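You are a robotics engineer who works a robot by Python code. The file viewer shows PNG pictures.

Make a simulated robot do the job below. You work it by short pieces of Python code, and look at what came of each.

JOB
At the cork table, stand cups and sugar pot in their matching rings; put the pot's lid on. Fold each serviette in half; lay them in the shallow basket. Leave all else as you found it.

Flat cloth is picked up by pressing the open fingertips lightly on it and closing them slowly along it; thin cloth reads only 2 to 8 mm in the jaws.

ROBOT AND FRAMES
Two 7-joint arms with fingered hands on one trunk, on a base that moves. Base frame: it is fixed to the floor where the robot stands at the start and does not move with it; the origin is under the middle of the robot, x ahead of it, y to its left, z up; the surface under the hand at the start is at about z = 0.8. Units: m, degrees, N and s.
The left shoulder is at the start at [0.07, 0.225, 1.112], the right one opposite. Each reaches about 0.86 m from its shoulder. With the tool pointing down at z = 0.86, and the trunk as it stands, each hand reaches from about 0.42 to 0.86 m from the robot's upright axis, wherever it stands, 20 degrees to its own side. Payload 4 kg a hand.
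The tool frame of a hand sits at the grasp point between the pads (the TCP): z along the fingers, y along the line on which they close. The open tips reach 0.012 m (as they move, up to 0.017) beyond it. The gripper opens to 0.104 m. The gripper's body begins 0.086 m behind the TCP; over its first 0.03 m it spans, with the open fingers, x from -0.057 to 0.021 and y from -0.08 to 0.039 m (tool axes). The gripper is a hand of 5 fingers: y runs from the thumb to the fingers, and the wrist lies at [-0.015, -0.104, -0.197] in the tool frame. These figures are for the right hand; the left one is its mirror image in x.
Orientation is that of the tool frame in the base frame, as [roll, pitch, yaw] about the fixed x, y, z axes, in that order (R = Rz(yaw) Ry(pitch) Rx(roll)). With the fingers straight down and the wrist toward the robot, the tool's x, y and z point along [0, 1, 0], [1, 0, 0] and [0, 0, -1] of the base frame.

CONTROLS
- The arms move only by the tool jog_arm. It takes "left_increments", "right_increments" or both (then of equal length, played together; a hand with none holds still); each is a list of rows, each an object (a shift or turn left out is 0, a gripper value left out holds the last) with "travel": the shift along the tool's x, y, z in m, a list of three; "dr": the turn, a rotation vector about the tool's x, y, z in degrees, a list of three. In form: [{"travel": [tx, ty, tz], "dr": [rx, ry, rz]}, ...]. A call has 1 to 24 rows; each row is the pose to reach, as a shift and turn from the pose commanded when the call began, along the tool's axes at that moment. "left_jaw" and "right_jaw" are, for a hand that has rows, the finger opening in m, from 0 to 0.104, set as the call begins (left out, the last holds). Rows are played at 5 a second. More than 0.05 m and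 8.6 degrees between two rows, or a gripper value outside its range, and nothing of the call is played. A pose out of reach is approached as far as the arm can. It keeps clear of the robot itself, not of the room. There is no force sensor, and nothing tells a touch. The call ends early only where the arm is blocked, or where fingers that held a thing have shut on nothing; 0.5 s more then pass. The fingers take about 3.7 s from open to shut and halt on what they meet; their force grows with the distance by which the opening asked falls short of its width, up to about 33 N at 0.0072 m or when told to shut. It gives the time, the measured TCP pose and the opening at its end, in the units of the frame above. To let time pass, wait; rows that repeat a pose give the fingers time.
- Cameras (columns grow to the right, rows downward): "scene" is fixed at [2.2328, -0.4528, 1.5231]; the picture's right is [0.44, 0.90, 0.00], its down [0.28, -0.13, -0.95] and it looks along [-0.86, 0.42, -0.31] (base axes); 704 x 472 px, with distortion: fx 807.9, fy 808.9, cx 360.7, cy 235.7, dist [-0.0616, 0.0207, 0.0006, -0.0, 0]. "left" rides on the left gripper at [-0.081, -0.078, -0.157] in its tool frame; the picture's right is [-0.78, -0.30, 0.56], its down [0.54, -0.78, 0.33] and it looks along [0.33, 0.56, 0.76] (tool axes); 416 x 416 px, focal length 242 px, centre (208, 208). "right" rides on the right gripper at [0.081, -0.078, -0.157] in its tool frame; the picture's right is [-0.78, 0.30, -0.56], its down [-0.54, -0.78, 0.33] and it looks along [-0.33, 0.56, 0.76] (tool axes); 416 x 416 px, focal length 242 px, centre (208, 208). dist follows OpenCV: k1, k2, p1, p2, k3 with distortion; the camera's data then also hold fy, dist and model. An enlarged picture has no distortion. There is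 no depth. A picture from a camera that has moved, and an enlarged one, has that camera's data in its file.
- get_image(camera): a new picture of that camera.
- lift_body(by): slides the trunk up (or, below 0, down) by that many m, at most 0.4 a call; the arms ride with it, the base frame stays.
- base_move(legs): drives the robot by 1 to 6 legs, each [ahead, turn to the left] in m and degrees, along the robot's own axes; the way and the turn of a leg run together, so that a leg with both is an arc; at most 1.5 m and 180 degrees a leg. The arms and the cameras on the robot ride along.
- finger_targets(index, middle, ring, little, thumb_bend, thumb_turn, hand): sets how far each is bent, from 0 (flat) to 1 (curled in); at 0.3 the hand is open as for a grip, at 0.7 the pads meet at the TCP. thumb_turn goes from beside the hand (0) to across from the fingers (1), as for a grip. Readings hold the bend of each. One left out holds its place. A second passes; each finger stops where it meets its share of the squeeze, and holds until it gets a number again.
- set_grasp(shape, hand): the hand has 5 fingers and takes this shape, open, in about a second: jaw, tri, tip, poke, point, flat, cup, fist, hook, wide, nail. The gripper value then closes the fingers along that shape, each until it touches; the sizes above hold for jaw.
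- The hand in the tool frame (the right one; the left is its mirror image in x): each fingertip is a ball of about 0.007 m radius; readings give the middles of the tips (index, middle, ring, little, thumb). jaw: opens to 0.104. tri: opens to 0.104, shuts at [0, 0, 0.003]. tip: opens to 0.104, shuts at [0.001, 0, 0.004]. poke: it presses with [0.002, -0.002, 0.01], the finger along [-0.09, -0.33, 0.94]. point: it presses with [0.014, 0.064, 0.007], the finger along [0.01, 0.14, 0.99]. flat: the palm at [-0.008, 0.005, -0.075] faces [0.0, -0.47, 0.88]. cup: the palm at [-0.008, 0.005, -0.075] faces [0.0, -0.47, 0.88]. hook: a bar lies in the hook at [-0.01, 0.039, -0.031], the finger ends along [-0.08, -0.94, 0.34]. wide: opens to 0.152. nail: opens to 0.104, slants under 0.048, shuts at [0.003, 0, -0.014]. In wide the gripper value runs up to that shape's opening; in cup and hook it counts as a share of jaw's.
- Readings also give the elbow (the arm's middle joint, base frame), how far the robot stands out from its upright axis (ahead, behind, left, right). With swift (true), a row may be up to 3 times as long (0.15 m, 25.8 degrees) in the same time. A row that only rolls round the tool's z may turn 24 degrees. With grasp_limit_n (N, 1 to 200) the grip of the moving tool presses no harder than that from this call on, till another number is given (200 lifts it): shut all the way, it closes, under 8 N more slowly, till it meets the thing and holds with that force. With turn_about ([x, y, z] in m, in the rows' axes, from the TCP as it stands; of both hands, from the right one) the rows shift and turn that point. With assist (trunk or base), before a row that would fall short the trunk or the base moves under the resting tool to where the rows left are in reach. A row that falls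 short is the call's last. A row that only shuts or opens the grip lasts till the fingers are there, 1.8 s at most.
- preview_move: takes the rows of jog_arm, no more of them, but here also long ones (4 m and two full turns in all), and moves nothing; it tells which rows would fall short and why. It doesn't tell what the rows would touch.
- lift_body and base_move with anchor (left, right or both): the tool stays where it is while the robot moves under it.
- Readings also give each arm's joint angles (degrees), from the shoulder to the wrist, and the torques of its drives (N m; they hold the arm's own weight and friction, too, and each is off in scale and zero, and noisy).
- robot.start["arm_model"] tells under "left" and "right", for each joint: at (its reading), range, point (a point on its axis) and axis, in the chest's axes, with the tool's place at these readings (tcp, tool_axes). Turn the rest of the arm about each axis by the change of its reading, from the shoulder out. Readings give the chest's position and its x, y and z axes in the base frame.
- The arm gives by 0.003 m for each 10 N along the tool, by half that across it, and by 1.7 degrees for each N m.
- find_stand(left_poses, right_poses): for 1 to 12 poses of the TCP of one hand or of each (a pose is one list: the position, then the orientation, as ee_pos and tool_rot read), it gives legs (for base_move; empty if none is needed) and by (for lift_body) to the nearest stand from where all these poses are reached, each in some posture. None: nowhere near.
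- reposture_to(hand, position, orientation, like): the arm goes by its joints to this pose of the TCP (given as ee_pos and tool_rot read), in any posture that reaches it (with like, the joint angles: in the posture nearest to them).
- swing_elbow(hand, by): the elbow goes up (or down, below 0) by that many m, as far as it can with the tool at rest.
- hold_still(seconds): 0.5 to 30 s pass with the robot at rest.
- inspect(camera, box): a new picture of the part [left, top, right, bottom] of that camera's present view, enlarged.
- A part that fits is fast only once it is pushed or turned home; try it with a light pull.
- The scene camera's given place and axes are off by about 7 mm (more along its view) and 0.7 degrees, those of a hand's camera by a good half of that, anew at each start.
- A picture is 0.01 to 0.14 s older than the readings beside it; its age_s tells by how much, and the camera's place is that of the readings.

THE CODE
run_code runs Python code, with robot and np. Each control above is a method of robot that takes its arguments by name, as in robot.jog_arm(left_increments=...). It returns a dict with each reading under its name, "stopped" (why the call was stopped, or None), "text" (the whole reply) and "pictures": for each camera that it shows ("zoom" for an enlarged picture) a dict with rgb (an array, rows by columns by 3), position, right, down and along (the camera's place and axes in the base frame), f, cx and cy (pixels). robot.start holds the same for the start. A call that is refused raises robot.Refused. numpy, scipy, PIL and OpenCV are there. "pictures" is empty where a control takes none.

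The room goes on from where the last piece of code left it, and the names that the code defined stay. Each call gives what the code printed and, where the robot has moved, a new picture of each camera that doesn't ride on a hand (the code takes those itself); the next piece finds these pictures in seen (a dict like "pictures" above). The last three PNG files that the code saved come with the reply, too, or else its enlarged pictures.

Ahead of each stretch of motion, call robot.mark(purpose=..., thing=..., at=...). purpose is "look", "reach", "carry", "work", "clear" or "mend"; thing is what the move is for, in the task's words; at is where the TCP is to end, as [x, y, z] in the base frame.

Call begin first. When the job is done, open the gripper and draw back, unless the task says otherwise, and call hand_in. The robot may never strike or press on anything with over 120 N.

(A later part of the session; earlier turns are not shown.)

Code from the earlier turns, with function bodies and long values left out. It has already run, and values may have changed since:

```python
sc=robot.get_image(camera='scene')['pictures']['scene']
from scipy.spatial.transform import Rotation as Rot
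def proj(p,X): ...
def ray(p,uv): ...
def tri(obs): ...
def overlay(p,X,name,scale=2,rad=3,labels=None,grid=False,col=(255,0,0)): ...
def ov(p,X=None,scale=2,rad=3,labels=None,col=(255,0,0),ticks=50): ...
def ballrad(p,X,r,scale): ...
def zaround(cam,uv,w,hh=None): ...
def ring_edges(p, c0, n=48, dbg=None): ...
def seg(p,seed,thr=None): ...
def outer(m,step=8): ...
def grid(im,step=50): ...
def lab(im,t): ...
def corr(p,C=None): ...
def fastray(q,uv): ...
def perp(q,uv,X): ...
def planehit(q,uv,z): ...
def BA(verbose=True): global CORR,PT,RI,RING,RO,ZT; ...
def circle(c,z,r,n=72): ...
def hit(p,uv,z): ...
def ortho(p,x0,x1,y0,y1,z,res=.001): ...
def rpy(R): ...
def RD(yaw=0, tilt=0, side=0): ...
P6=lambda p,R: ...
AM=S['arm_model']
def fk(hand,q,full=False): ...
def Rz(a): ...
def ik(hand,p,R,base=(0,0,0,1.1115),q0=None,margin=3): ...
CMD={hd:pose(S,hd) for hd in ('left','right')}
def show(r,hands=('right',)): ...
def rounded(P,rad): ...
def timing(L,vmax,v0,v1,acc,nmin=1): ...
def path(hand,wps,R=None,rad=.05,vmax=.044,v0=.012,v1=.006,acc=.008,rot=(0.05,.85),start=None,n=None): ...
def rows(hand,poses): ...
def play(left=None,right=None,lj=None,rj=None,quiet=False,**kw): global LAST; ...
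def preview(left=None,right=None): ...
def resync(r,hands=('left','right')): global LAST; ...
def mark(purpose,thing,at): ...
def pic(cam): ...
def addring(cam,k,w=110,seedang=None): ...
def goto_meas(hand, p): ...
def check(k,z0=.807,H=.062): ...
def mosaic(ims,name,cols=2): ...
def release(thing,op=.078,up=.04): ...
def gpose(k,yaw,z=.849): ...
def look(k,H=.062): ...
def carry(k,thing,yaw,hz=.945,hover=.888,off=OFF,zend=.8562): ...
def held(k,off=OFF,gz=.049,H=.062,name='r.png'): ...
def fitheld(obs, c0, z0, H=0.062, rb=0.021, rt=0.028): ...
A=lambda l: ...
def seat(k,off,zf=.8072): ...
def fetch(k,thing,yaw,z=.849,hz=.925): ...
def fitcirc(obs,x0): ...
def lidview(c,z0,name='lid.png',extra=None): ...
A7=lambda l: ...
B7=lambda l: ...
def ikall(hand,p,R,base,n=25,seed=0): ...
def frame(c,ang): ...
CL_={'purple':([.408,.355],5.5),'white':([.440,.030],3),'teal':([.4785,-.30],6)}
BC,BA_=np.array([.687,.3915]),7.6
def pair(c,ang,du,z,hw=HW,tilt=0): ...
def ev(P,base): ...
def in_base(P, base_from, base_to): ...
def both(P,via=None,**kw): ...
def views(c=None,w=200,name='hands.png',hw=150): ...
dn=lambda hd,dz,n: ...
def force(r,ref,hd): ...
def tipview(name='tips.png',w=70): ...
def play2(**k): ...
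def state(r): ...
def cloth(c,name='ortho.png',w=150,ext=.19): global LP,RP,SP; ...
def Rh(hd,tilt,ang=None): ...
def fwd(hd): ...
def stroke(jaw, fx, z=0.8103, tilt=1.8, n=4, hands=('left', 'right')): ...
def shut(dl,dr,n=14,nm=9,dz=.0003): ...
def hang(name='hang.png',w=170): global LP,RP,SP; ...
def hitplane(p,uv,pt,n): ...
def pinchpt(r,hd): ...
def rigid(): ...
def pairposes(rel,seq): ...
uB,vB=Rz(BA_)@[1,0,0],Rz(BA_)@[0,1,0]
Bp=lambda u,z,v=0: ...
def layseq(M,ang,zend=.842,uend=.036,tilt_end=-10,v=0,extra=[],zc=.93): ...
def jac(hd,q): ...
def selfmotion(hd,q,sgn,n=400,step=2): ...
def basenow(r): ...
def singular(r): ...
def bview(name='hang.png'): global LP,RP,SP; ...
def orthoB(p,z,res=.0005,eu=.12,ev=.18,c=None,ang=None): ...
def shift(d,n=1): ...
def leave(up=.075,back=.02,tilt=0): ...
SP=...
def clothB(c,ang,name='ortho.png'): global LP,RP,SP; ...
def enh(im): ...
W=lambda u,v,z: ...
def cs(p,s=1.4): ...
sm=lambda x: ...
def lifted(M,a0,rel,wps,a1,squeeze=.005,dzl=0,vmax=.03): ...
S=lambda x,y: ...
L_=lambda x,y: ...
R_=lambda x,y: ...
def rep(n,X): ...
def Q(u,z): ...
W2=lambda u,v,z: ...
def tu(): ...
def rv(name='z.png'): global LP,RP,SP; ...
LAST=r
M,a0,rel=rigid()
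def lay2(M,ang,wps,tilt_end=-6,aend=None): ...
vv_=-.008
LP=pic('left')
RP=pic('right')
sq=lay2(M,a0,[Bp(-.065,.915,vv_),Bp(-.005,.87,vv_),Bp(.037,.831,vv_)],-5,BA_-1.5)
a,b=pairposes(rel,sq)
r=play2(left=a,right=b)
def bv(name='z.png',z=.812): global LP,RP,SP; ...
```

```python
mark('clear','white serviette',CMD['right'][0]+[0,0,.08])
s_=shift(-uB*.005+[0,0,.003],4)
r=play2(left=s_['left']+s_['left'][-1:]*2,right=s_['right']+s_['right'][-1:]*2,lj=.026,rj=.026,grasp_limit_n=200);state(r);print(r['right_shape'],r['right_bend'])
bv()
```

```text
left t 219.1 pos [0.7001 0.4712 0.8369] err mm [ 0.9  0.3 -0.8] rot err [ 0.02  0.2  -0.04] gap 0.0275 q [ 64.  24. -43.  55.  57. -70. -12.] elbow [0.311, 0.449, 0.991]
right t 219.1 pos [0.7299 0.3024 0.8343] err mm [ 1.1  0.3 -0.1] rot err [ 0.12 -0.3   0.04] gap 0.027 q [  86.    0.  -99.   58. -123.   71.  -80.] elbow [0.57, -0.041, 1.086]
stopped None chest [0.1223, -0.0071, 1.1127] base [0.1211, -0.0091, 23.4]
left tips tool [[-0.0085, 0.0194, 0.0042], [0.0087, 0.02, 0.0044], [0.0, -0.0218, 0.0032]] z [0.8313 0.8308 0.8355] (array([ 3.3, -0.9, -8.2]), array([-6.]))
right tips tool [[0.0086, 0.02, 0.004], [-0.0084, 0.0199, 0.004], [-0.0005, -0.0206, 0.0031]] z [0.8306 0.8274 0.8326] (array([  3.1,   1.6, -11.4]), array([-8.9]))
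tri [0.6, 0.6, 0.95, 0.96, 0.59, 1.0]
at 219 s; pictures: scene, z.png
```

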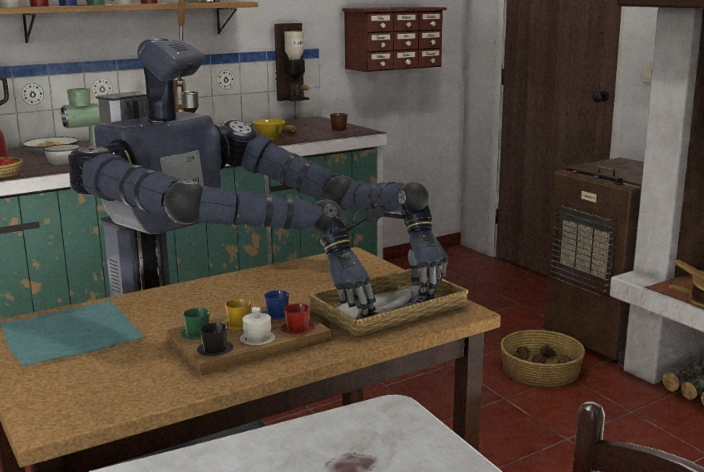

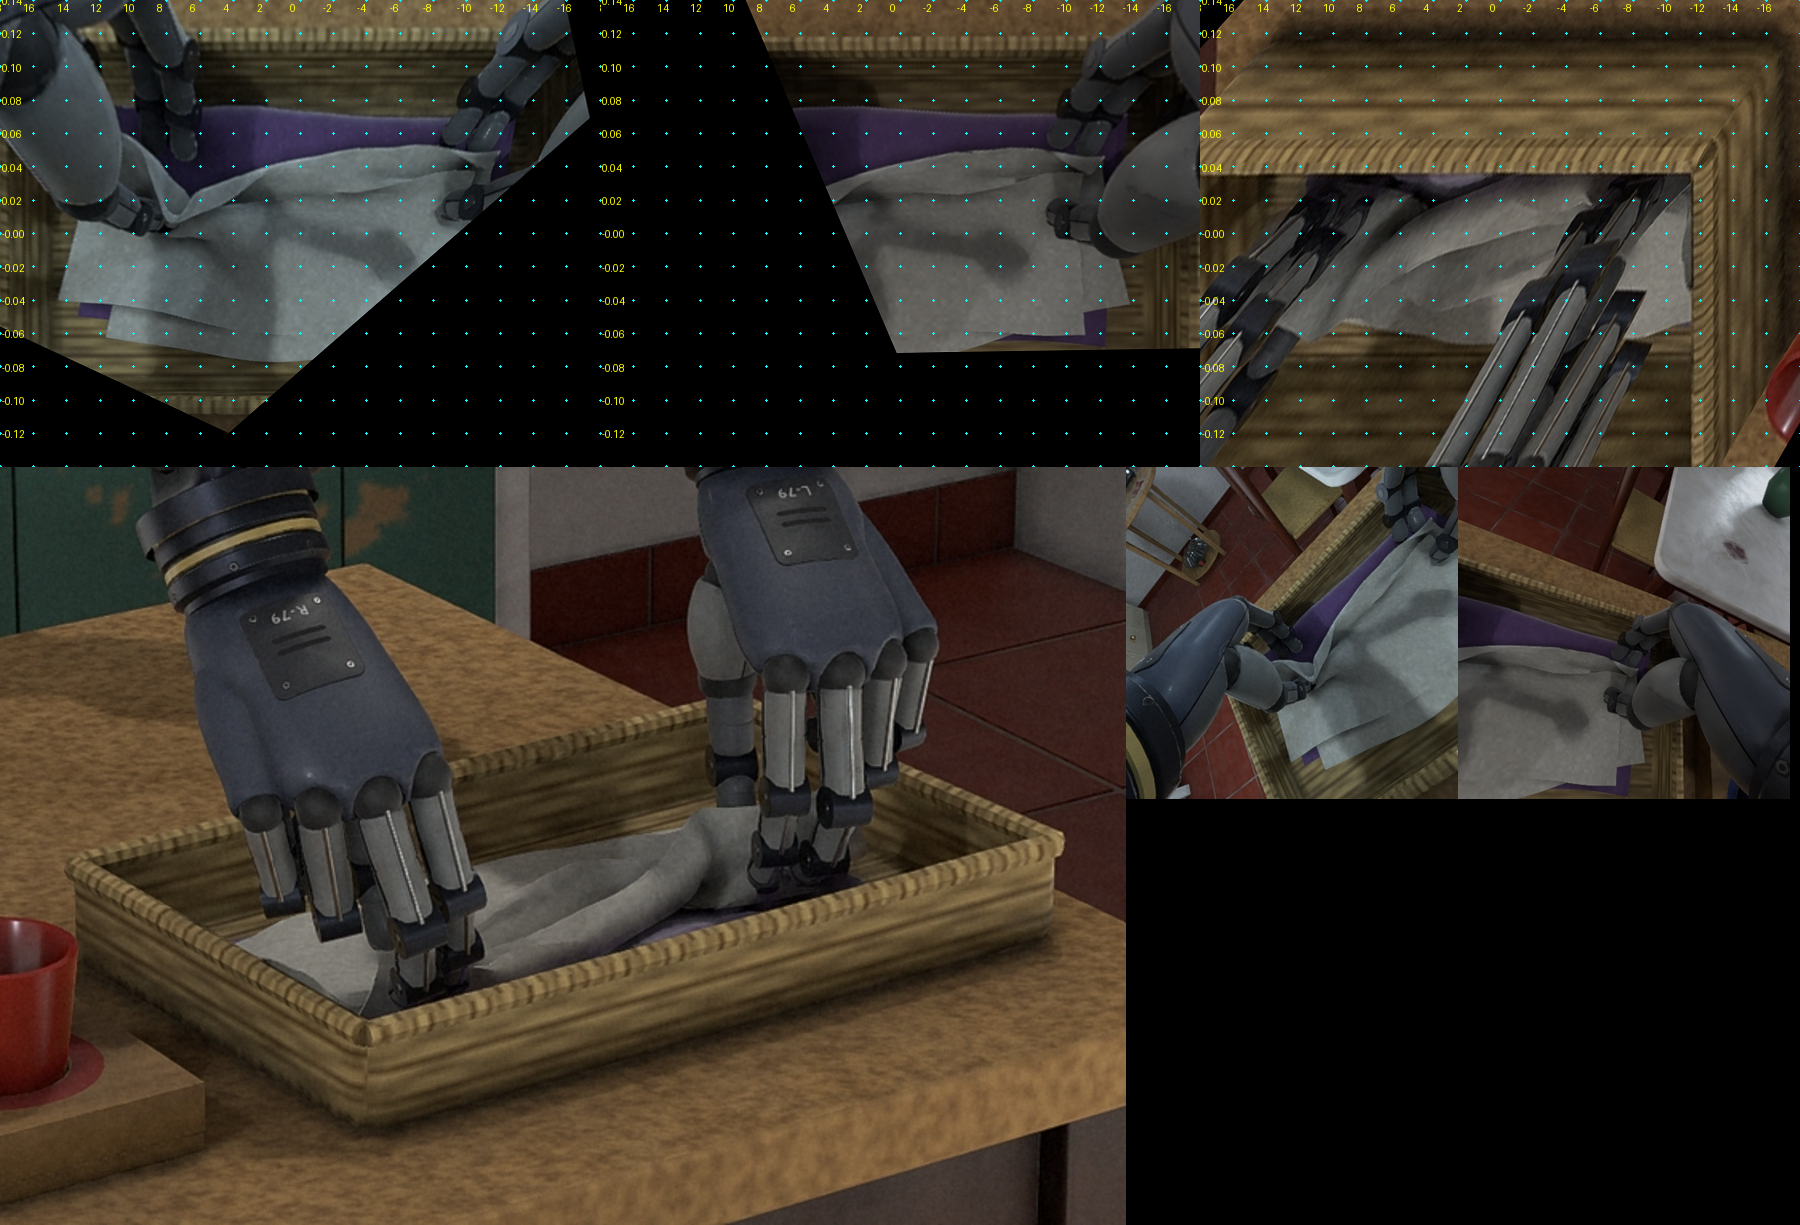

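```python
out={}
for hd,ze,ue in (('left',.828,.042),('right',.824,.042)):
    p0,R0=CMD[hd];th0=p0+R0@np.array([0,-.021,.003]);u0=(th0-Bp(0,0))@uB
    print(hd,u0,(th0-Bp(0,0))@vB,th0[2])
    seq=[];N=10
    for i in range(1,N+1):
        s=sm(i/N)*.6+.4*i/N;R=Rot.from_rotvec(-vB*np.radians(17*sm(i/(N-2)))).as_matrix()@R0
        th=th0+uB*(ue-u0)*s;th[2]=th0[2]+(ze-th0[2])*sm(i/7)
        if hd=='left': th=th-vB*.006*sm(i/4)
        y=-.021+.007*min(1,i/3)
        seq.append((th-R@np.array([0,y,.0035]),R))
    p1,R1=seq[-1]
    seq+=[(p1+[0,0,dz]-uB*du,R1) for dz,du in ((.003,0),(.010,0),(.022,.002),(.038,.008),(.055,.016),(.068,.023),(.075,.027))]
    out[hd]=seq
pv=preview(out['left'],out['right']);print(pv)
for hd in out:
    p,R=out[hd][9]
    for t in ([.009,.014,.004],[-.009,.014,.004],[0,-.014,.0035]):
        X=p+R@np.array(t)-Bp(0,0);print(hd,round(X@uB,4),round(X@vB,4),round(X[2],4))
if pv.startswith('every'):
    mark('work','white serviette',out['right'][9][0])
    r=play2(left=out['left'],right=out['right'],lj=.014,rj=.014);bv()
```

```text
left 0.0020013821222503 0.08187784822106774 0.8362861400490861
right 0.009176824717348854 -0.08878504565537672 0.8329928379562721
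every row is in reach
left fingertips at the last pose, as now bent (base frame): [[0.725, 0.457, 0.909], [0.726, 0.474, 0.91], [0.689, 0.491, 0.963], [0.687, 0.502, 0.97], [0.684, 0.47, 0.901]]
right fingertips at the last pose, as now bent (base frame): [[0.748, 0.311, 0.908], [0.747, 0.294, 0.903], [0.706, 0.267, 0.95], [0.703, 0.254, 0.953], [0.707, 0.306, 0.898]]
left 0.0707 0.0783 0.8339
left 0.0667 0.0608 0.833
left 0.042 0.0759 0.828
right 0.0703 -0.0865 0.8317
right 0.0672 -0.1037 0.8272
right 0.042 -0.0888 0.824
left t 223.0 pos [0.7055 0.4677 0.9089] err mm [ 0.8  0.5 -0.5] rot err [-0.12  0.08  0.  ] gap 0.0147 q [ 59.  32. -39.  74.  55. -62.  -6.] elbow [0.27, 0.476, 0.979]
right t 223.0 pos [0.7271 0.3037 0.9051] err mm [ 0.7  0.5 -0.2] rot err [-0.06  0.24 -0.03] gap 0.015 q [  93.    2. -104.   73. -135.   78.  -66.] elbow [0.576, -0.051, 1.127]
stopped None chest [0.1223, -0.007, 1.1134] base [0.1211, -0.0091, 23.4]
at 223 s; pictures: scene, z.png
```

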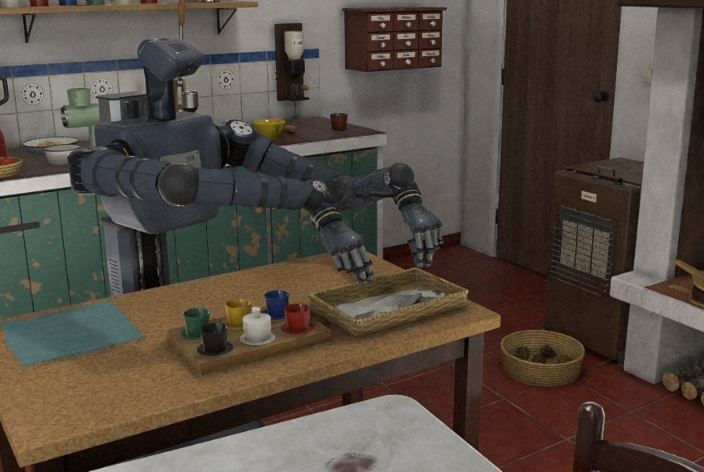

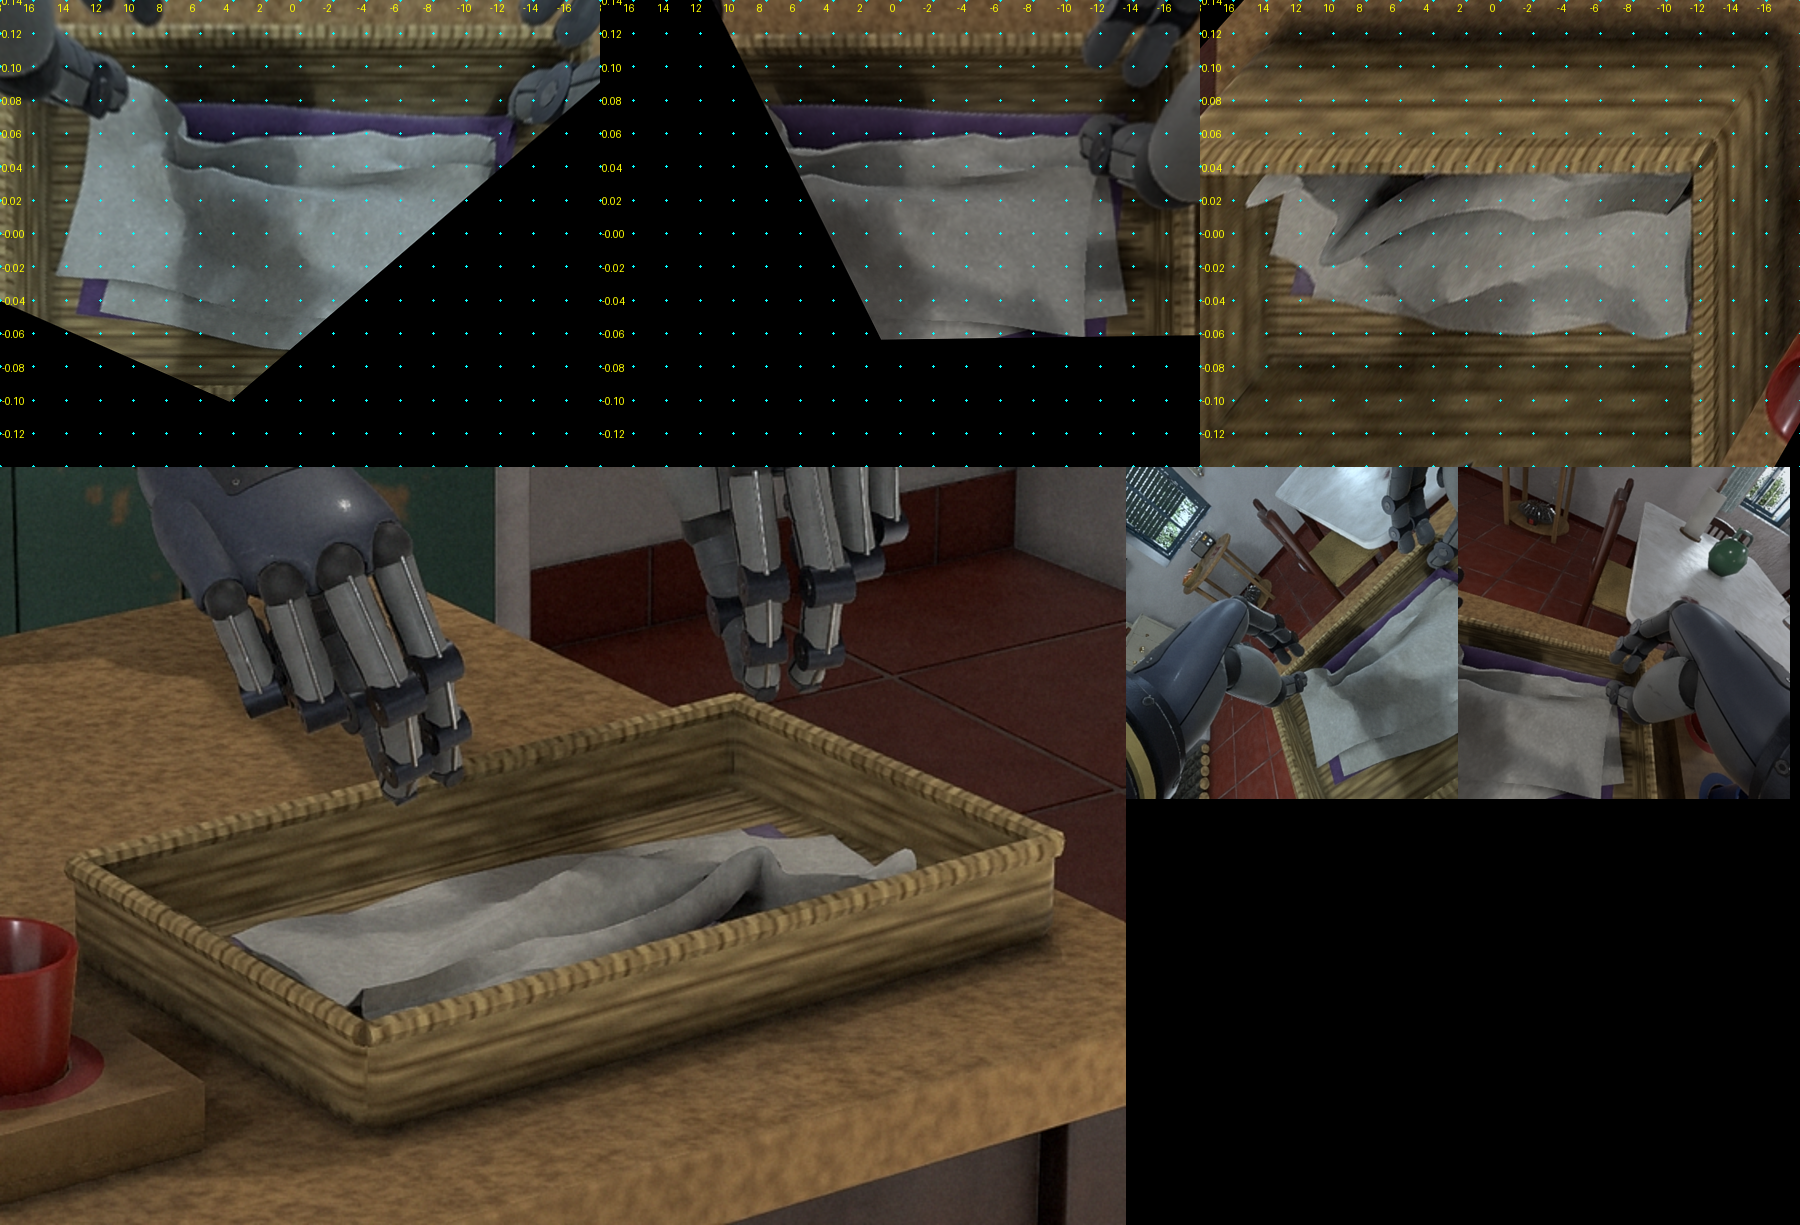

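```python
A1=zaround('left',proj(corr(LP),Bp(.04,.82,.05))[0],130)
A2=zaround('scene',proj(corr(sc),Bp(.03,.82,.04))[0],80)
A3=zaround('right',proj(corr(RP),Bp(.04,.82,-.02))[0],150)
A4=zaround('scene',proj(corr(sc),Bp(.02,.82,-.08))[0],80)
mosaic([cs(A1,2),cs(A2,1.4),cs(A3,2),cs(A4,1.4)],'z.png')
```

```text
at 223 s; pictures: z.png
```

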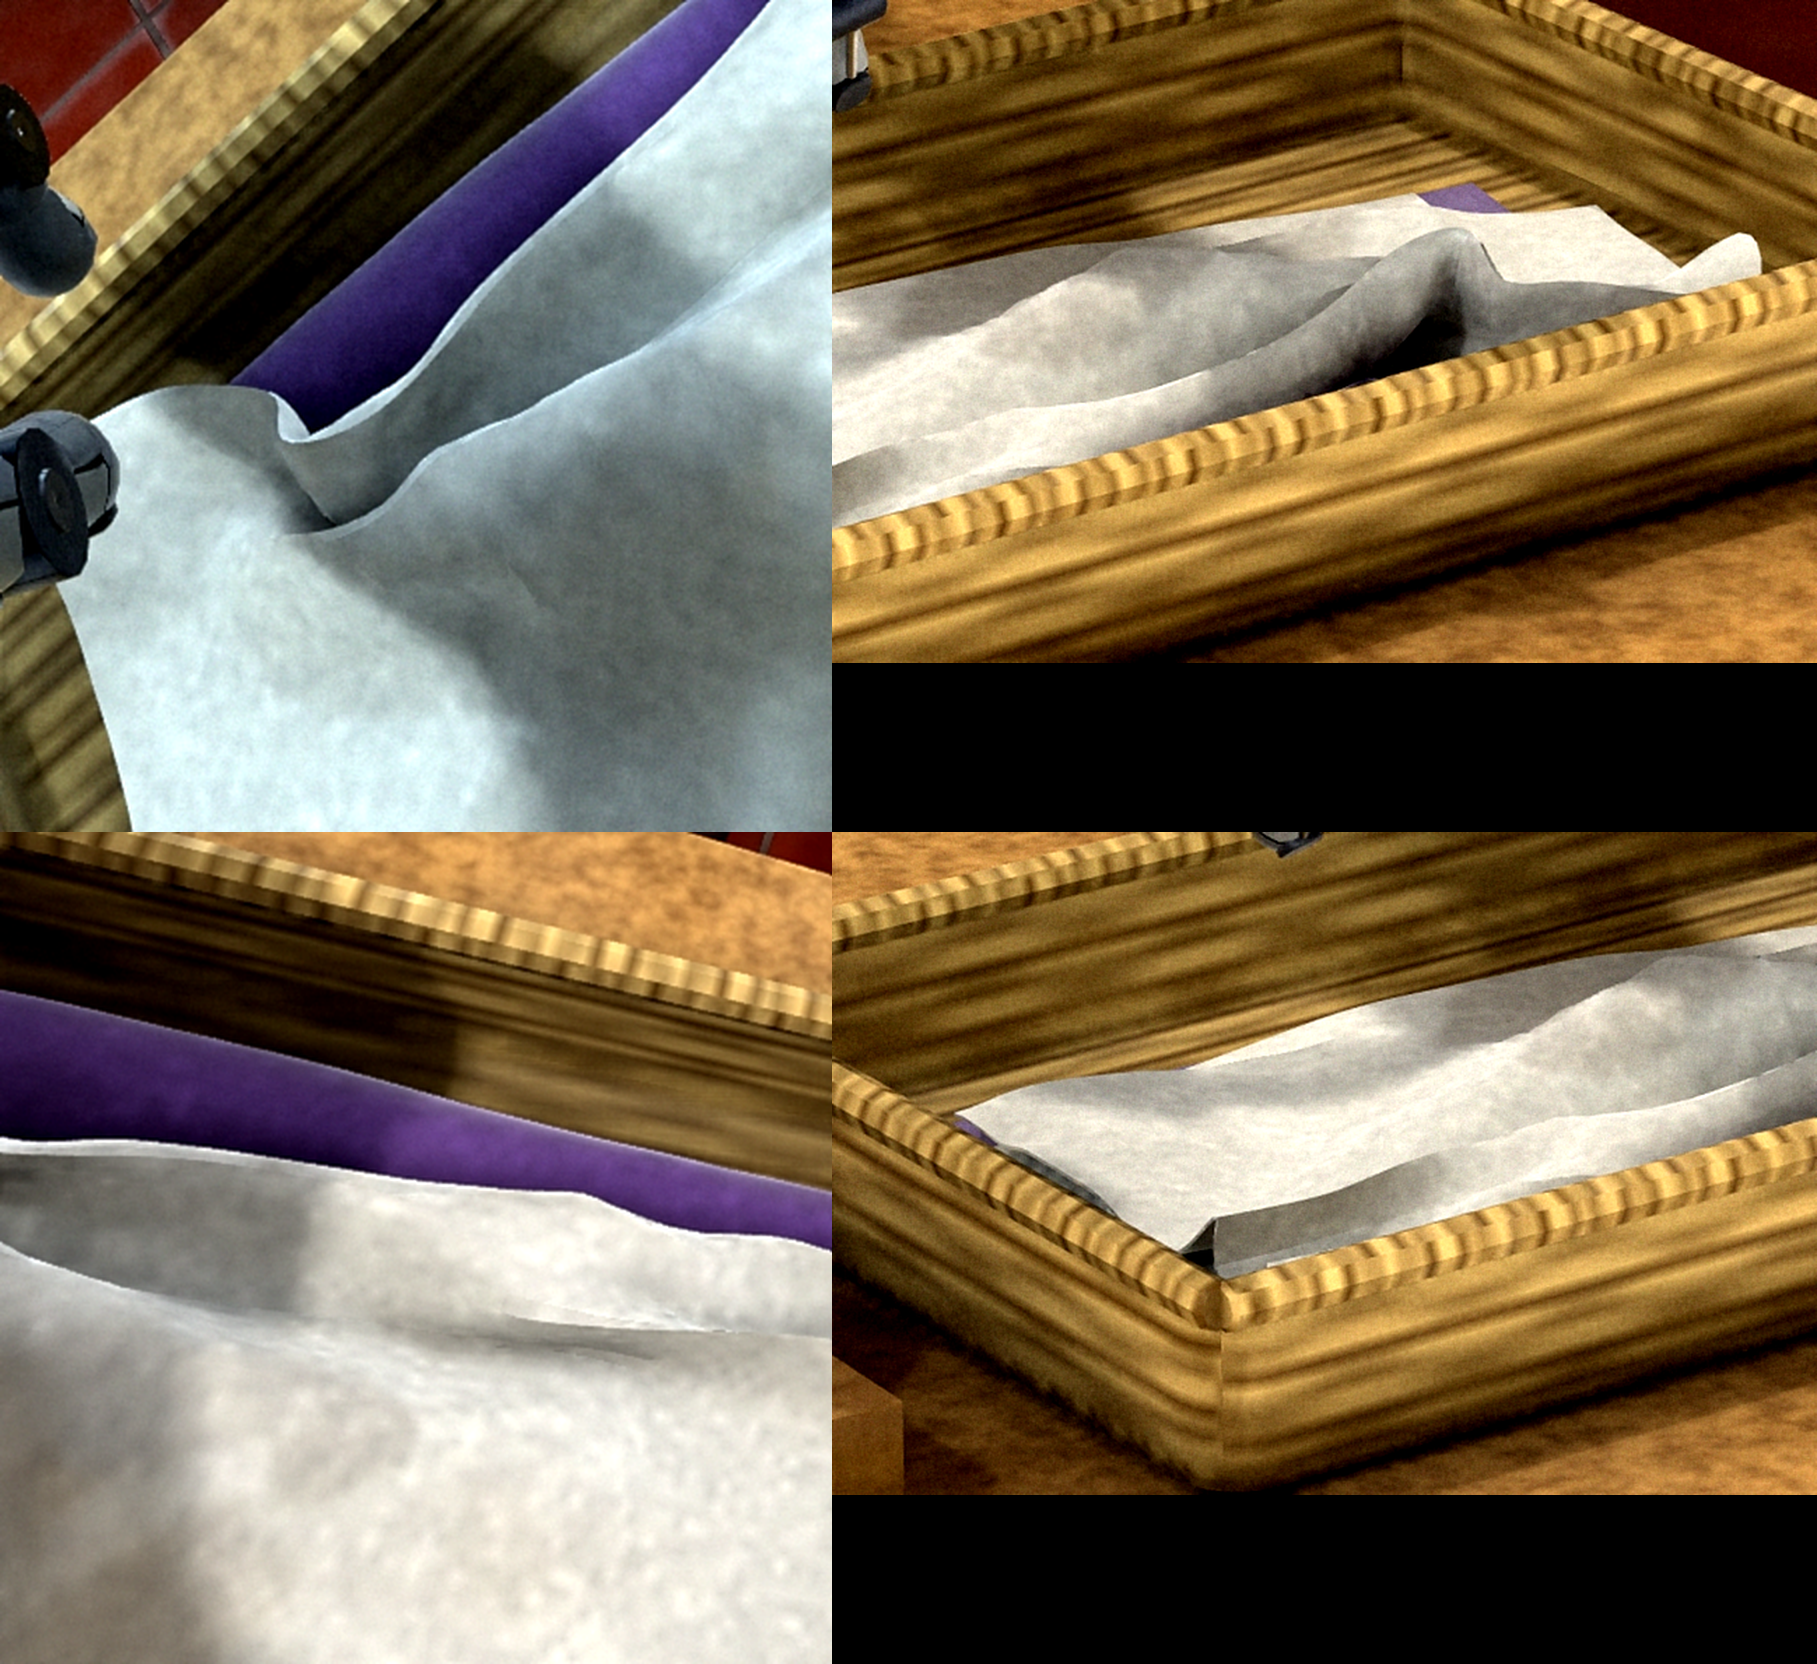

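```python
def repB(n,X): d=X-Bp(0,0);print(n,'u %.3f v %.3f z %.3f'%(d@uB,d@vB,X[2]))
c1,c2_,c3,c4=corr(A1),corr(A2),corr(A3),corr(A4)
X,res=tri([(c1,np.array([292,440])/2),(c2_,np.array([1460-832,230])/1.4)]);repB('kink',X);print(res)
X,res=tri([(c1,np.array([425,458])/2),(c2_,np.array([1330-832,258])/1.4)]);repB('hump',X);print(res)
def onv(p,uv,v):
    d=ray(p,uv)[0];P0=np.array(p['position']);t=((Bp(0,0,v)-P0)@vB)/(d@vB);return P0+t*d
def onz(p,uv,z):
    d=ray(p,uv)[0];P0=np.array(p['position']);return P0+(z-P0[2])/d[2]*d
for z in (.82,.83,.84):
    repB('lcorner scene',onz(c2_,np.array([1745-832,235])/1.4,z));repB('rcorner scene',onz(c4,np.array([1215-832,1218-832])/1.4,z));repB('fin mid R',onz(c3,np.array([590,1195-832])/2,z));repB('fin mid S',onz(c4,np.array([1575-832,1118-832])/1.4,z))
```

```text
kink u 0.039 v 0.064 z 0.840
[0.0012 0.0012]
hump u 0.023 v 0.048 z 0.834
[0.0037 0.0037]
lcorner scene u 0.033 v 0.138 z 0.820
rcorner scene u 0.027 v -0.110 z 0.820
fin mid R u 0.056 v -0.045 z 0.820
fin mid S u 0.026 v -0.028 z 0.820
lcorner scene u 0.053 v 0.122 z 0.830
rcorner scene u 0.047 v -0.123 z 0.830
fin mid R u 0.051 v -0.045 z 0.830
fin mid S u 0.046 v -0.043 z 0.830
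lcorner scene u 0.073 v 0.105 z 0.840
rcorner scene u 0.067 v -0.137 z 0.840
fin mid R u 0.046 v -0.044 z 0.840
fin mid S u 0.066 v -0.057 z 0.840
at 223 s; pictures: none, as the robot has not moved
```

```python
RL=RD(BA_-6,1,-10);RR=RD(BA_+2,-3,10)
PL0=Bp(.018,.838,.060);PR0=Bp(.024,.836,-.075)
PL1=Bp(.024,.8205,.060);PR1=Bp(.031,.8235,-.075)
P={'left':(PL0,RL),'right':(PR0,RR)}
a,b=both(P,vmax=.016,v0=.006,v1=.005,acc=.003,rot=(0,.8))
def ramp(p0,p1,R,zs,us): return [(np.r_[(p0+(p1-p0)*u)[:2],p0[2]+(p1[2]-p0[2])*z],R) for z,u in zip(zs,us)]
zs=[.25,.5,.72,.88,.97,1,1,1,1,1];us=[.15,.3,.45,.6,.72,.84,.94,1,1,1]
a2=ramp(PL0,PL1,RL,zs,us);b2=ramp(PR0,PR1,RR,zs,us)
pv=preview(a+a2,b+b2);print(len(a),pv)
if pv.startswith('every'):
    mark('work','white serviette',PL1)
    r=play2(left=a,right=b)
    r=play2(left=a2,right=b2,lj=.06,rj=.05);state(r);bv()
```

```text
7 every row is in reach
left fingertips at the last pose, as now bent (base frame): [[0.718, 0.445, 0.818], [0.717, 0.463, 0.815], [0.695, 0.488, 0.87], [0.693, 0.5, 0.875], [0.688, 0.453, 0.817]]
right fingertips at the last pose, as now bent (base frame): [[0.74, 0.333, 0.82], [0.743, 0.316, 0.817], [0.729, 0.287, 0.873], [0.731, 0.275, 0.878], [0.713, 0.32, 0.821]]
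left t 224.7 pos [0.6978 0.4529 0.837 ] err mm [ 0.9 -0.5 -1. ] rot err [-0.1  -0.09  0.19] gap 0.0147 q [ 58.  27. -39.  63.  59. -66.  -1.] elbow [0.286, 0.456, 0.966]
right t 224.7 pos [0.7209 0.3209 0.8355] err mm [ 0.2  0.6 -0.5] rot err [ 0.02 -0.04  0.02] gap 0.015 q [  87.    0. -101.   59. -121.   63.  -93.] elbow [0.571, -0.042, 1.09]
stopped None chest [0.1223, -0.007, 1.1134] base [0.1211, -0.0091, 23.4]
left t 227.0 pos [0.7031 0.4541 0.8203] err mm [ 0.2 -0.  -0.2] rot err [ 0.   -0.08  0.19] gap 0.059 q [ 57.  25. -39.  60.  59. -64.  -3.] elbow [0.291, 0.45, 0.963]
right t 227.0 pos [0.728  0.3214 0.8231] err mm [ 0.4  0.1 -0.4] rot err [ 0.04 -0.14 -0.1 ] gap 0.0498 q [  85.   -0. -101.   56. -121.   61.  -94.] elbow [0.568, -0.038, 1.0819]
stopped None chest [0.1221, -0.0071, 1.1134] base [0.1211, -0.0091, 23.4]
left tips tool [[-0.0092, 0.0366, 0.0047], [0.0082, 0.0375, 0.004], [0.0002, -0.0377, 0.0035]] z [0.818  0.8156 0.8161] (array([ 3.9, -1.4, -7.9]), array([-5.3]))
right tips tool [[0.0091, 0.032, 0.004], [-0.0092, 0.0322, 0.0042], [0.0002, -0.033, 0.0028]] z [0.8192 0.8158 0.822 ] (array([  5.8,   2.3, -13.6]), array([-8.9]))
at 227 s; pictures: scene, z.png
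```

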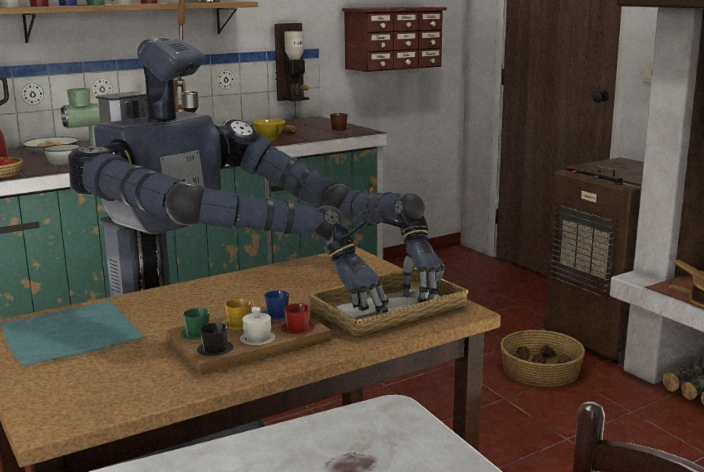

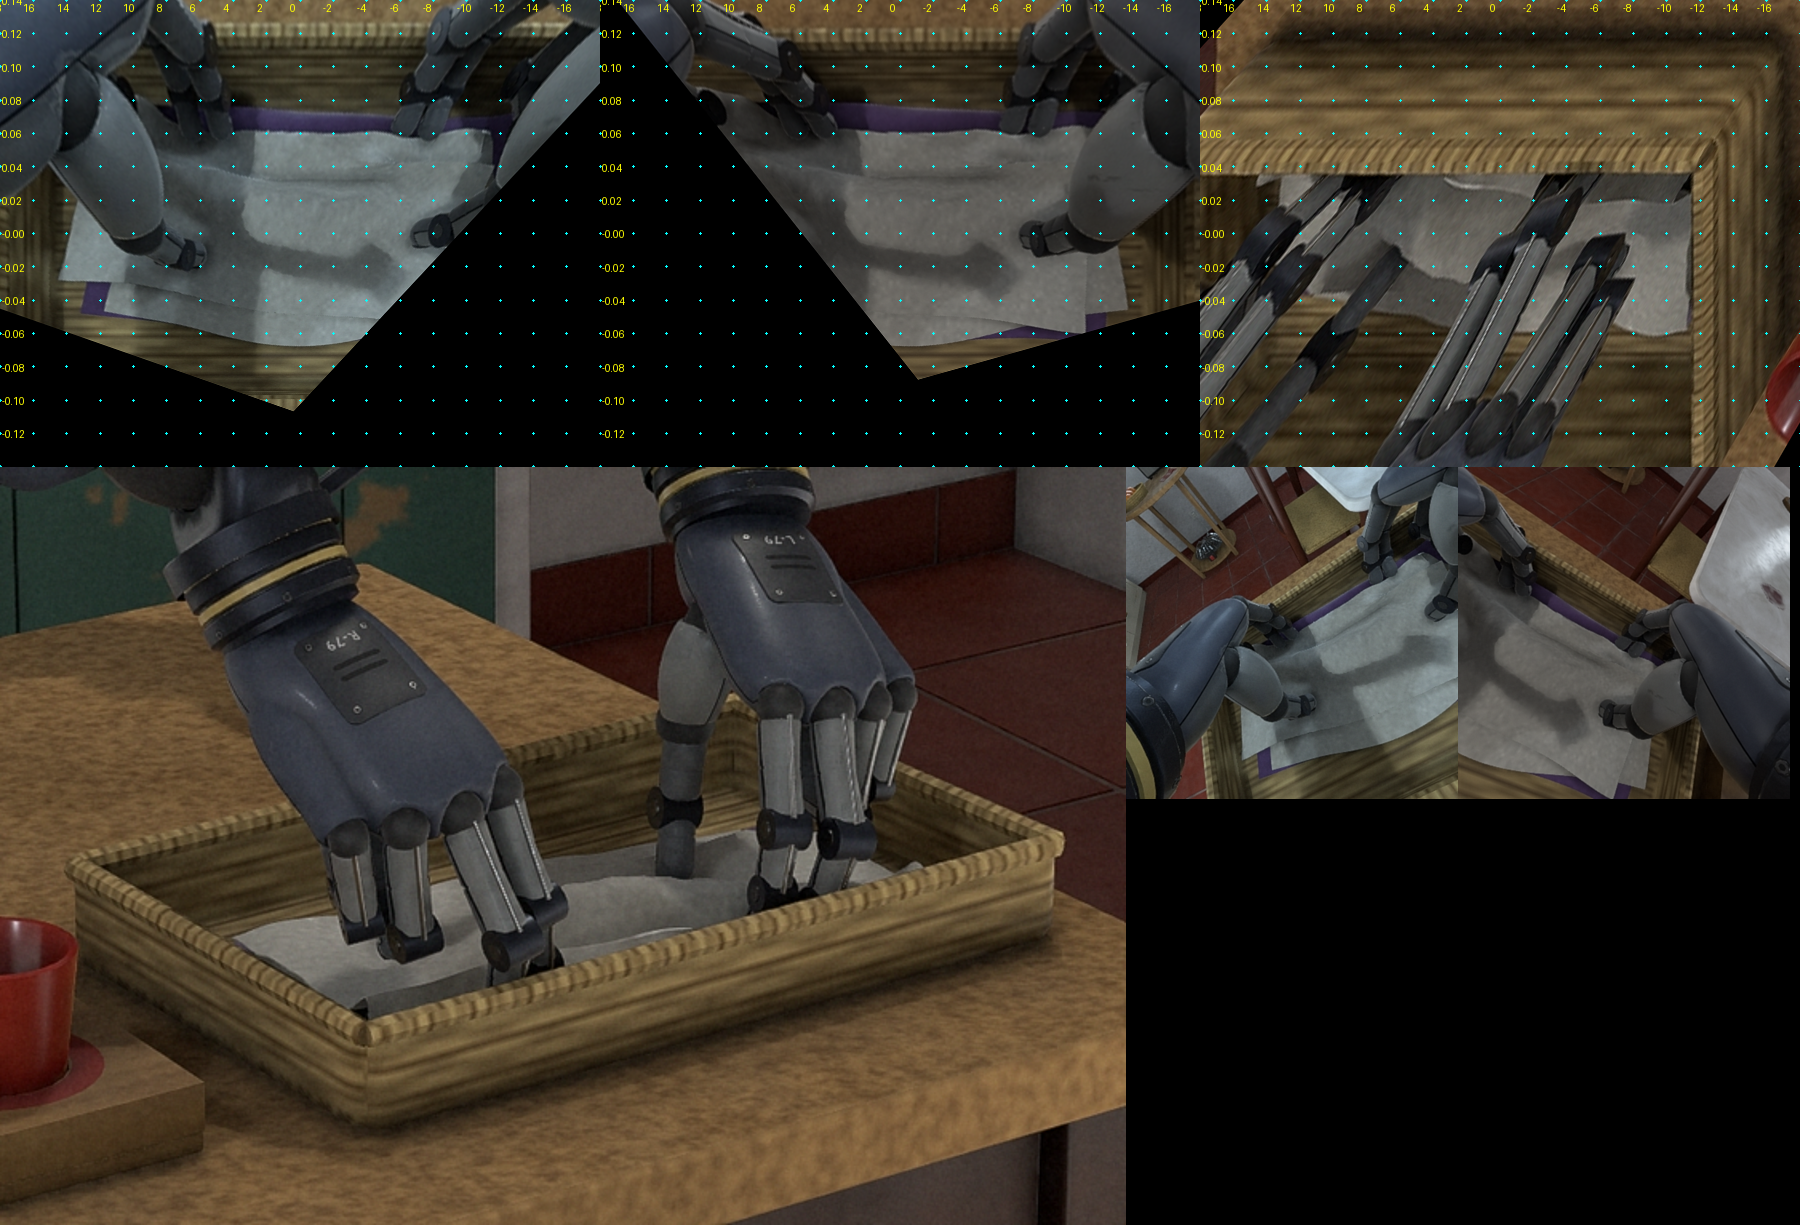

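```python
print(AM['left']['range']);print(AM['right']['range'])
ct,at_=CL_['teal'];bn=basenow(LAST);print(bn)
qL0=np.array(LAST['left_joint angles']);qR0=np.array(LAST['right_joint angles'])
for h in (-35,-28,-20,-12,-5):
    for z in (.81,.93,1.0):
        print(h,z,ev(pair(ct,at_,0,z,.095,1),[bn[0],bn[1],h,bn[3]]))
```

```text
[[-66.0, 170.0], [-23.0, 147.0], [-147.0, 147.0], [2.0, 144.0], [-164.0, 164.0], [-115.0, 115.0], [-172.0, 172.0]]
[[-66.0, 170.0], [-23.0, 147.0], [-147.0, 147.0], [2.0, 144.0], [-164.0, 164.0], [-115.0, 115.0], [-172.0, 172.0]]
[ 0.1221 -0.0071 23.0857  1.1134]
-35 0.81  | [  91   10 -112  122   58 -103  148] e0 elz 1.11 | [  90   46 -109  108 -111   35 -157] e0 elz 1.10
-35 0.93  | [ 115   11 -108  126   81  -96  145] e0 elz 1.25 | [  93   49  -91  111  -98   53 -164] e0 elz 1.12
-35 1.0  | [ 130   12 -107  124   94  -92  137] e0 elz 1.32 | [  96   48  -82  110  -91   63 -165] e0 elz 1.14
-28 0.81  | [  92    3 -112  117   58 -100  143] e0 elz 1.12 | [  84   58 -103  114 -116   39 -155] e0 elz 1.09
-28 0.93  | [ 118    3 -108  120   82  -91  141] e0 elz 1.26 | [  91   60  -89  118 -100   55 -162] e0 elz 1.12
-28 1.0  | [ 127    6 -104  118   92  -91  133] e0 elz 1.31 | [  97   59  -84  116  -91   63 -163] e0 elz 1.14
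-20 0.81  | [  88   -3 -108  111   54 -101  135] e0 elz 1.09 | [  76   71  -95  120 -119   41 -155] e0 elz 1.08
-20 0.93  | [ 114   -3 -105  115   79  -92  135] e0 elz 1.24 | [  88   74  -85  124 -101   56 -161] e0 elz 1.11
-20 1.0  | [ 126   -1 -101  113   89  -90  128] e0 elz 1.30 | [  91   72  -76  122  -92   67 -162] e0 elz 1.12
-12 0.81  | [  81   -9 -103  106   47 -104  125] e0 elz 1.06 | [  56   84  -76  125 -121   40 -154] e0 elz 1.09
-12 0.93  | [ 112  -10 -102  109   76  -92  129] e0 elz 1.23 | [  63   87  -59  129 -100   57 -161] e0 elz 1.11
-12 1.0  | [126  -8 -99 107  88 -88 123] e0 elz 1.30 | [  78   85  -60  127  -91   68 -162] e0 elz 1.11
-5 0.81  | [  79  -14 -102  101   44 -102  119] e0 elz 1.05 | [  44   97  -70  129 -124   32 -149] e0 elz 1.13
-5 0.93  | [110 -16 -99 104  73 -92 124] e0 elz 1.22 | [  66  102  -66  133  -97   50 -163] e0 elz 1.14
-5 1.0  | [124 -14 -96 102  86 -87 119] e0 elz 1.29 | [  76   99  -60  131  -87   64 -164] e0 elz 1.13
at 227 s; pictures: none, as the robot has not moved
```

```python
def arc(b,d,t):
    th=np.radians(t);h=np.radians(b[2])
    dx,dy=(d*np.sin(th)/th,d*(1-np.cos(th))/th) if abs(th)>1e-6 else (d,0)
    return np.array([b[0]+dx*np.cos(h)-dy*np.sin(h),b[1]+dx*np.sin(h)+dy*np.cos(h),b[2]+t,b[3]])
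def track(hd,poses,base,q):
    for p,R in poses: q,e,el=ik(hd,p,R,base,q)
    return q,e,el
def interp(P0,P1,n):
    rv=Rot.from_matrix(P1[1]@P0[1].T).as_rotvec()
    return [(P0[0]+(P1[0]-P0[0])*s,Rot.from_rotvec(rv*s).as_matrix()@P0[1]) for s in np.linspace(0,1,n+1)[1:]]
for aa,cands in ((at_,[(-.06,-35),(-.06,-45),(-.12,-35),(-.12,-45),(-.12,-55)]),(at_-90,[(0,-68),(-.06,-68),(-.06,-80),(-.1,-75)])):
  for d,t in cands:
    b1=arc(bn,d,t);s=f'{aa} {d} {t} {b1.round(2)}'
    Ph=in_base(pair(ct,aa,0,.97,.095,1),bn,b1);Pl=in_base(pair(ct,aa,0,.81,.095,1),bn,b1)
    for hd,q0 in (('left',qL0),('right',qR0)):
        up=(CMD[hd][0]+[0,0,.12],CMD[hd][1])
        q1,e1,el=track(hd,interp(CMD[hd],up,2)+interp(up,Ph[hd],5),bn,q0);q2,e2,el2=track(hd,interp(Ph[hd],Pl[hd],3),bn,q1)
        s+=f'\n    {hd} {q1.round().astype(int)} e{e1:.0f} -> {q2.round().astype(int)} e{e2:.0f} elz {el2[2]:.2f}'
    print(s)
print({k:v for k,v in LAST.items() if 'stand' in k or 'out' in k})
```

```text
6 -0.06 -35 [  0.06  -0.01 -11.91   1.11]
    left [ 117   -3 -102  104   79  -87  118] e0 -> [  86   -4 -106  102   49  -95  120] e0 elz 1.08
    right [  87   76  -77  119  -97   63 -161] e0 -> [  73   75  -91  116 -118   41 -154] e0 elz 1.08
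6 -0.06 -45 [  0.06  -0.01 -21.91   1.11]
    left [ 119    5 -106  111   81  -88  124] e0 -> [  90    5 -110  109   53  -95  129] e0 elz 1.11
    right [  93   60  -85  111  -96   60 -163] e0 -> [  84   58 -102  108 -114   39 -156] e0 elz 1.09
6 -0.12 -35 [  0.    -0.02 -11.91   1.11]
    left [ 111    1 -102   99   73  -87  108] e0 -> [  83    1 -102   96   45  -91  110] e0 elz 1.07
    right [  93   66  -84  108  -98   61 -162] e0 -> [  81   65  -98  106 -114   40 -155] e0 elz 1.08
6 -0.12 -45 [  0.01  -0.01 -21.91   1.11]
    left [ 115   10 -106  105   76  -88  114] e0 -> [  87   11 -106  103   48  -92  118] e0 elz 1.09
    right [  94   51  -87   99  -95   59 -166] e0 -> [  86   49 -104   96 -107   37 -160] e0 elz 1.09
6 -0.12 -55 [  0.01   0.   -31.91   1.11]
    left [ 117   20 -110  113   77  -90  120] e0 -> [  89   21 -108  110   50  -94  125] e0 elz 1.10
    right [  99   36  -94   89  -90   53 -169] e6 -> [  95   31 -117   85  -91   29 -169] e0 elz 1.13
-84 0 -68 [  0.12  -0.01 -44.91   1.11]
    left [ 85  50 -74 112  82 -66  16] e0 -> [ 56  47 -67 110  61 -57  11] e0 elz 0.99
    right [ 128    9 -111  124  -90   88  -40] e0 -> [ 103    3 -122  121 -114   90  -27] e0 elz 1.18
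-84 -0.06 -68 [  0.07   0.   -44.91   1.11]
    left [ 83  49 -72 101  85 -66   5] e0 -> [ 57  46 -64  99  69 -56  -1] e0 elz 0.99
    right [ 124    5 -111  112  -92   88  -48] e0 -> [ 100    2 -119  110 -115   89  -37] e0 elz 1.16
-84 -0.06 -80 [  0.07   0.01 -56.91   1.11]
    left [ 79  68 -67 111  85 -66   8] e0 -> [ 47  64 -56 109  68 -52   5] e0 elz 1.01
    right [ 121   -5 -106  103  -95   87  -55] e0 -> [  96   -8 -114  101 -119   89  -47] e0 elz 1.14
-84 -0.1 -75 [  0.03   0.02 -51.91   1.11]
    left [ 81  58 -68  99  87 -66   0] e0 -> [ 53  55 -58  97  73 -55  -5] e0 elz 1.00
    right [ 119   -3 -108   98  -95   88  -57] e0 -> [  95   -6 -114   96 -118   89  -49] e0 elz 1.14
{"left joints allow a turn about the tool's z of": [40.0, -100.0], "right joints allow a turn about the tool's z of": [30.0, -50.0], 'stands out': [0.79, 0.27, 0.43, 0.31]}
at 227 s; pictures: none, as the robot has not moved
```

```python
AT=at_-90;TURN=-66
b1=arc(bn,0,TURN)
Ph=in_base(pair(ct,AT,-.02,.95,.095,1),bn,b1)
via={hd:(CMD[hd][0]+[0,0,.075]-uB*.006,None) for hd in CMD}
a,b=both(Ph,via=[via],rad=.04,v0=.005,v1=.008,acc=.005,vmax=.035,rot=(.15,.95))
pv=preview(a,b);print(len(a),pv,{h:Ph[h][0] for h in Ph})
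Pl=pair(ct,AT,0,.81,.095,1)
for hd,q0 in (('left',[56,47,-67,110,61,-57,11]),('right',[103,3,-122,121,-114,90,-27])): print(ik(hd,*Pl[hd],b1,q0))
if pv.startswith('every'):
    mark('clear','white serviette',Ph['right'][0])
    r=play2(left=a[:4],right=b[:4])
    r=play2(left=a[4:],right=b[4:],lj=.08,rj=.08);bv()
```

```text
16 every row is in reach
left fingertips at the last pose, as now bent (base frame): [[0.575, 0.272, 0.946], [0.583, 0.288, 0.946], [0.55, 0.322, 1.005], [0.552, 0.333, 1.012], [0.512, 0.313, 0.946]]
right fingertips at the last pose, as now bent (base frame): [[0.52, 0.119, 0.946], [0.517, 0.101, 0.946], [0.475, 0.092, 1.005], [0.472, 0.081, 1.012], [0.454, 0.121, 0.946]] {'left': array([0.545 , 0.2959, 0.95  ]), 'right': array([0.4863, 0.1152, 0.95  ])}
(array([ 57.2141,  44.5139, -67.6224, 107.8141,  61.4589, -57.5622,  10.2252]), np.float64(0.00010993143323927928), array([0.6308, 0.1247, 0.9856]))
(array([ 103.6811,    4.7129, -123.2003,  122.9547, -114.2026,   89.7076,  -25.2279]), np.float64(0.001140420725189847), array([ 0.2496, -0.4475,  1.1809]))
left t 228.3 pos [0.7001 0.4539 0.8626] err mm [ 0.9  0.5 -0.2] rot err [ 0.   -0.08  0.19] gap 0.059 q [ 60.  26. -38.  63.  59. -69.  -0.] elbow [0.292, 0.458, 0.977]
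right t 228.3 pos [0.7208 0.3186 0.8792] err mm [ 0.3  0.3 -0.5] rot err [ 0.14 -0.12 -0.1 ] gap 0.0498 q [  91.    2.  -99.   61. -118.   66.  -94.] elbow [0.575, -0.048, 1.114]
stopped None chest [0.1222, -0.0074, 1.1134] base [0.1211, -0.0091, 23.4]
left t 231.2 pos [0.5453 0.296  0.9497] err mm [ 0.3  0.1 -0.3] rot err [ 0.05 -0.13  0.4 ] gap 0.0795 q [ 56.  38. -40. 115.  67. -87.   9.] elbow [0.235, 0.495, 0.974]
right t 231.2 pos [0.4873 0.1151 0.9497] err mm [ 1.  -0.1 -0.3] rot err [ 0.  0. -0.] gap 0.0783 q [ 116.   10. -104.  126.  -95.  100.  -34.] elbow [0.562, -0.106, 1.254]
stopped None chest [0.1221, -0.0072, 1.1124] base [0.1211, -0.0091, 23.4]
at 231 s; pictures: scene, z.png
```

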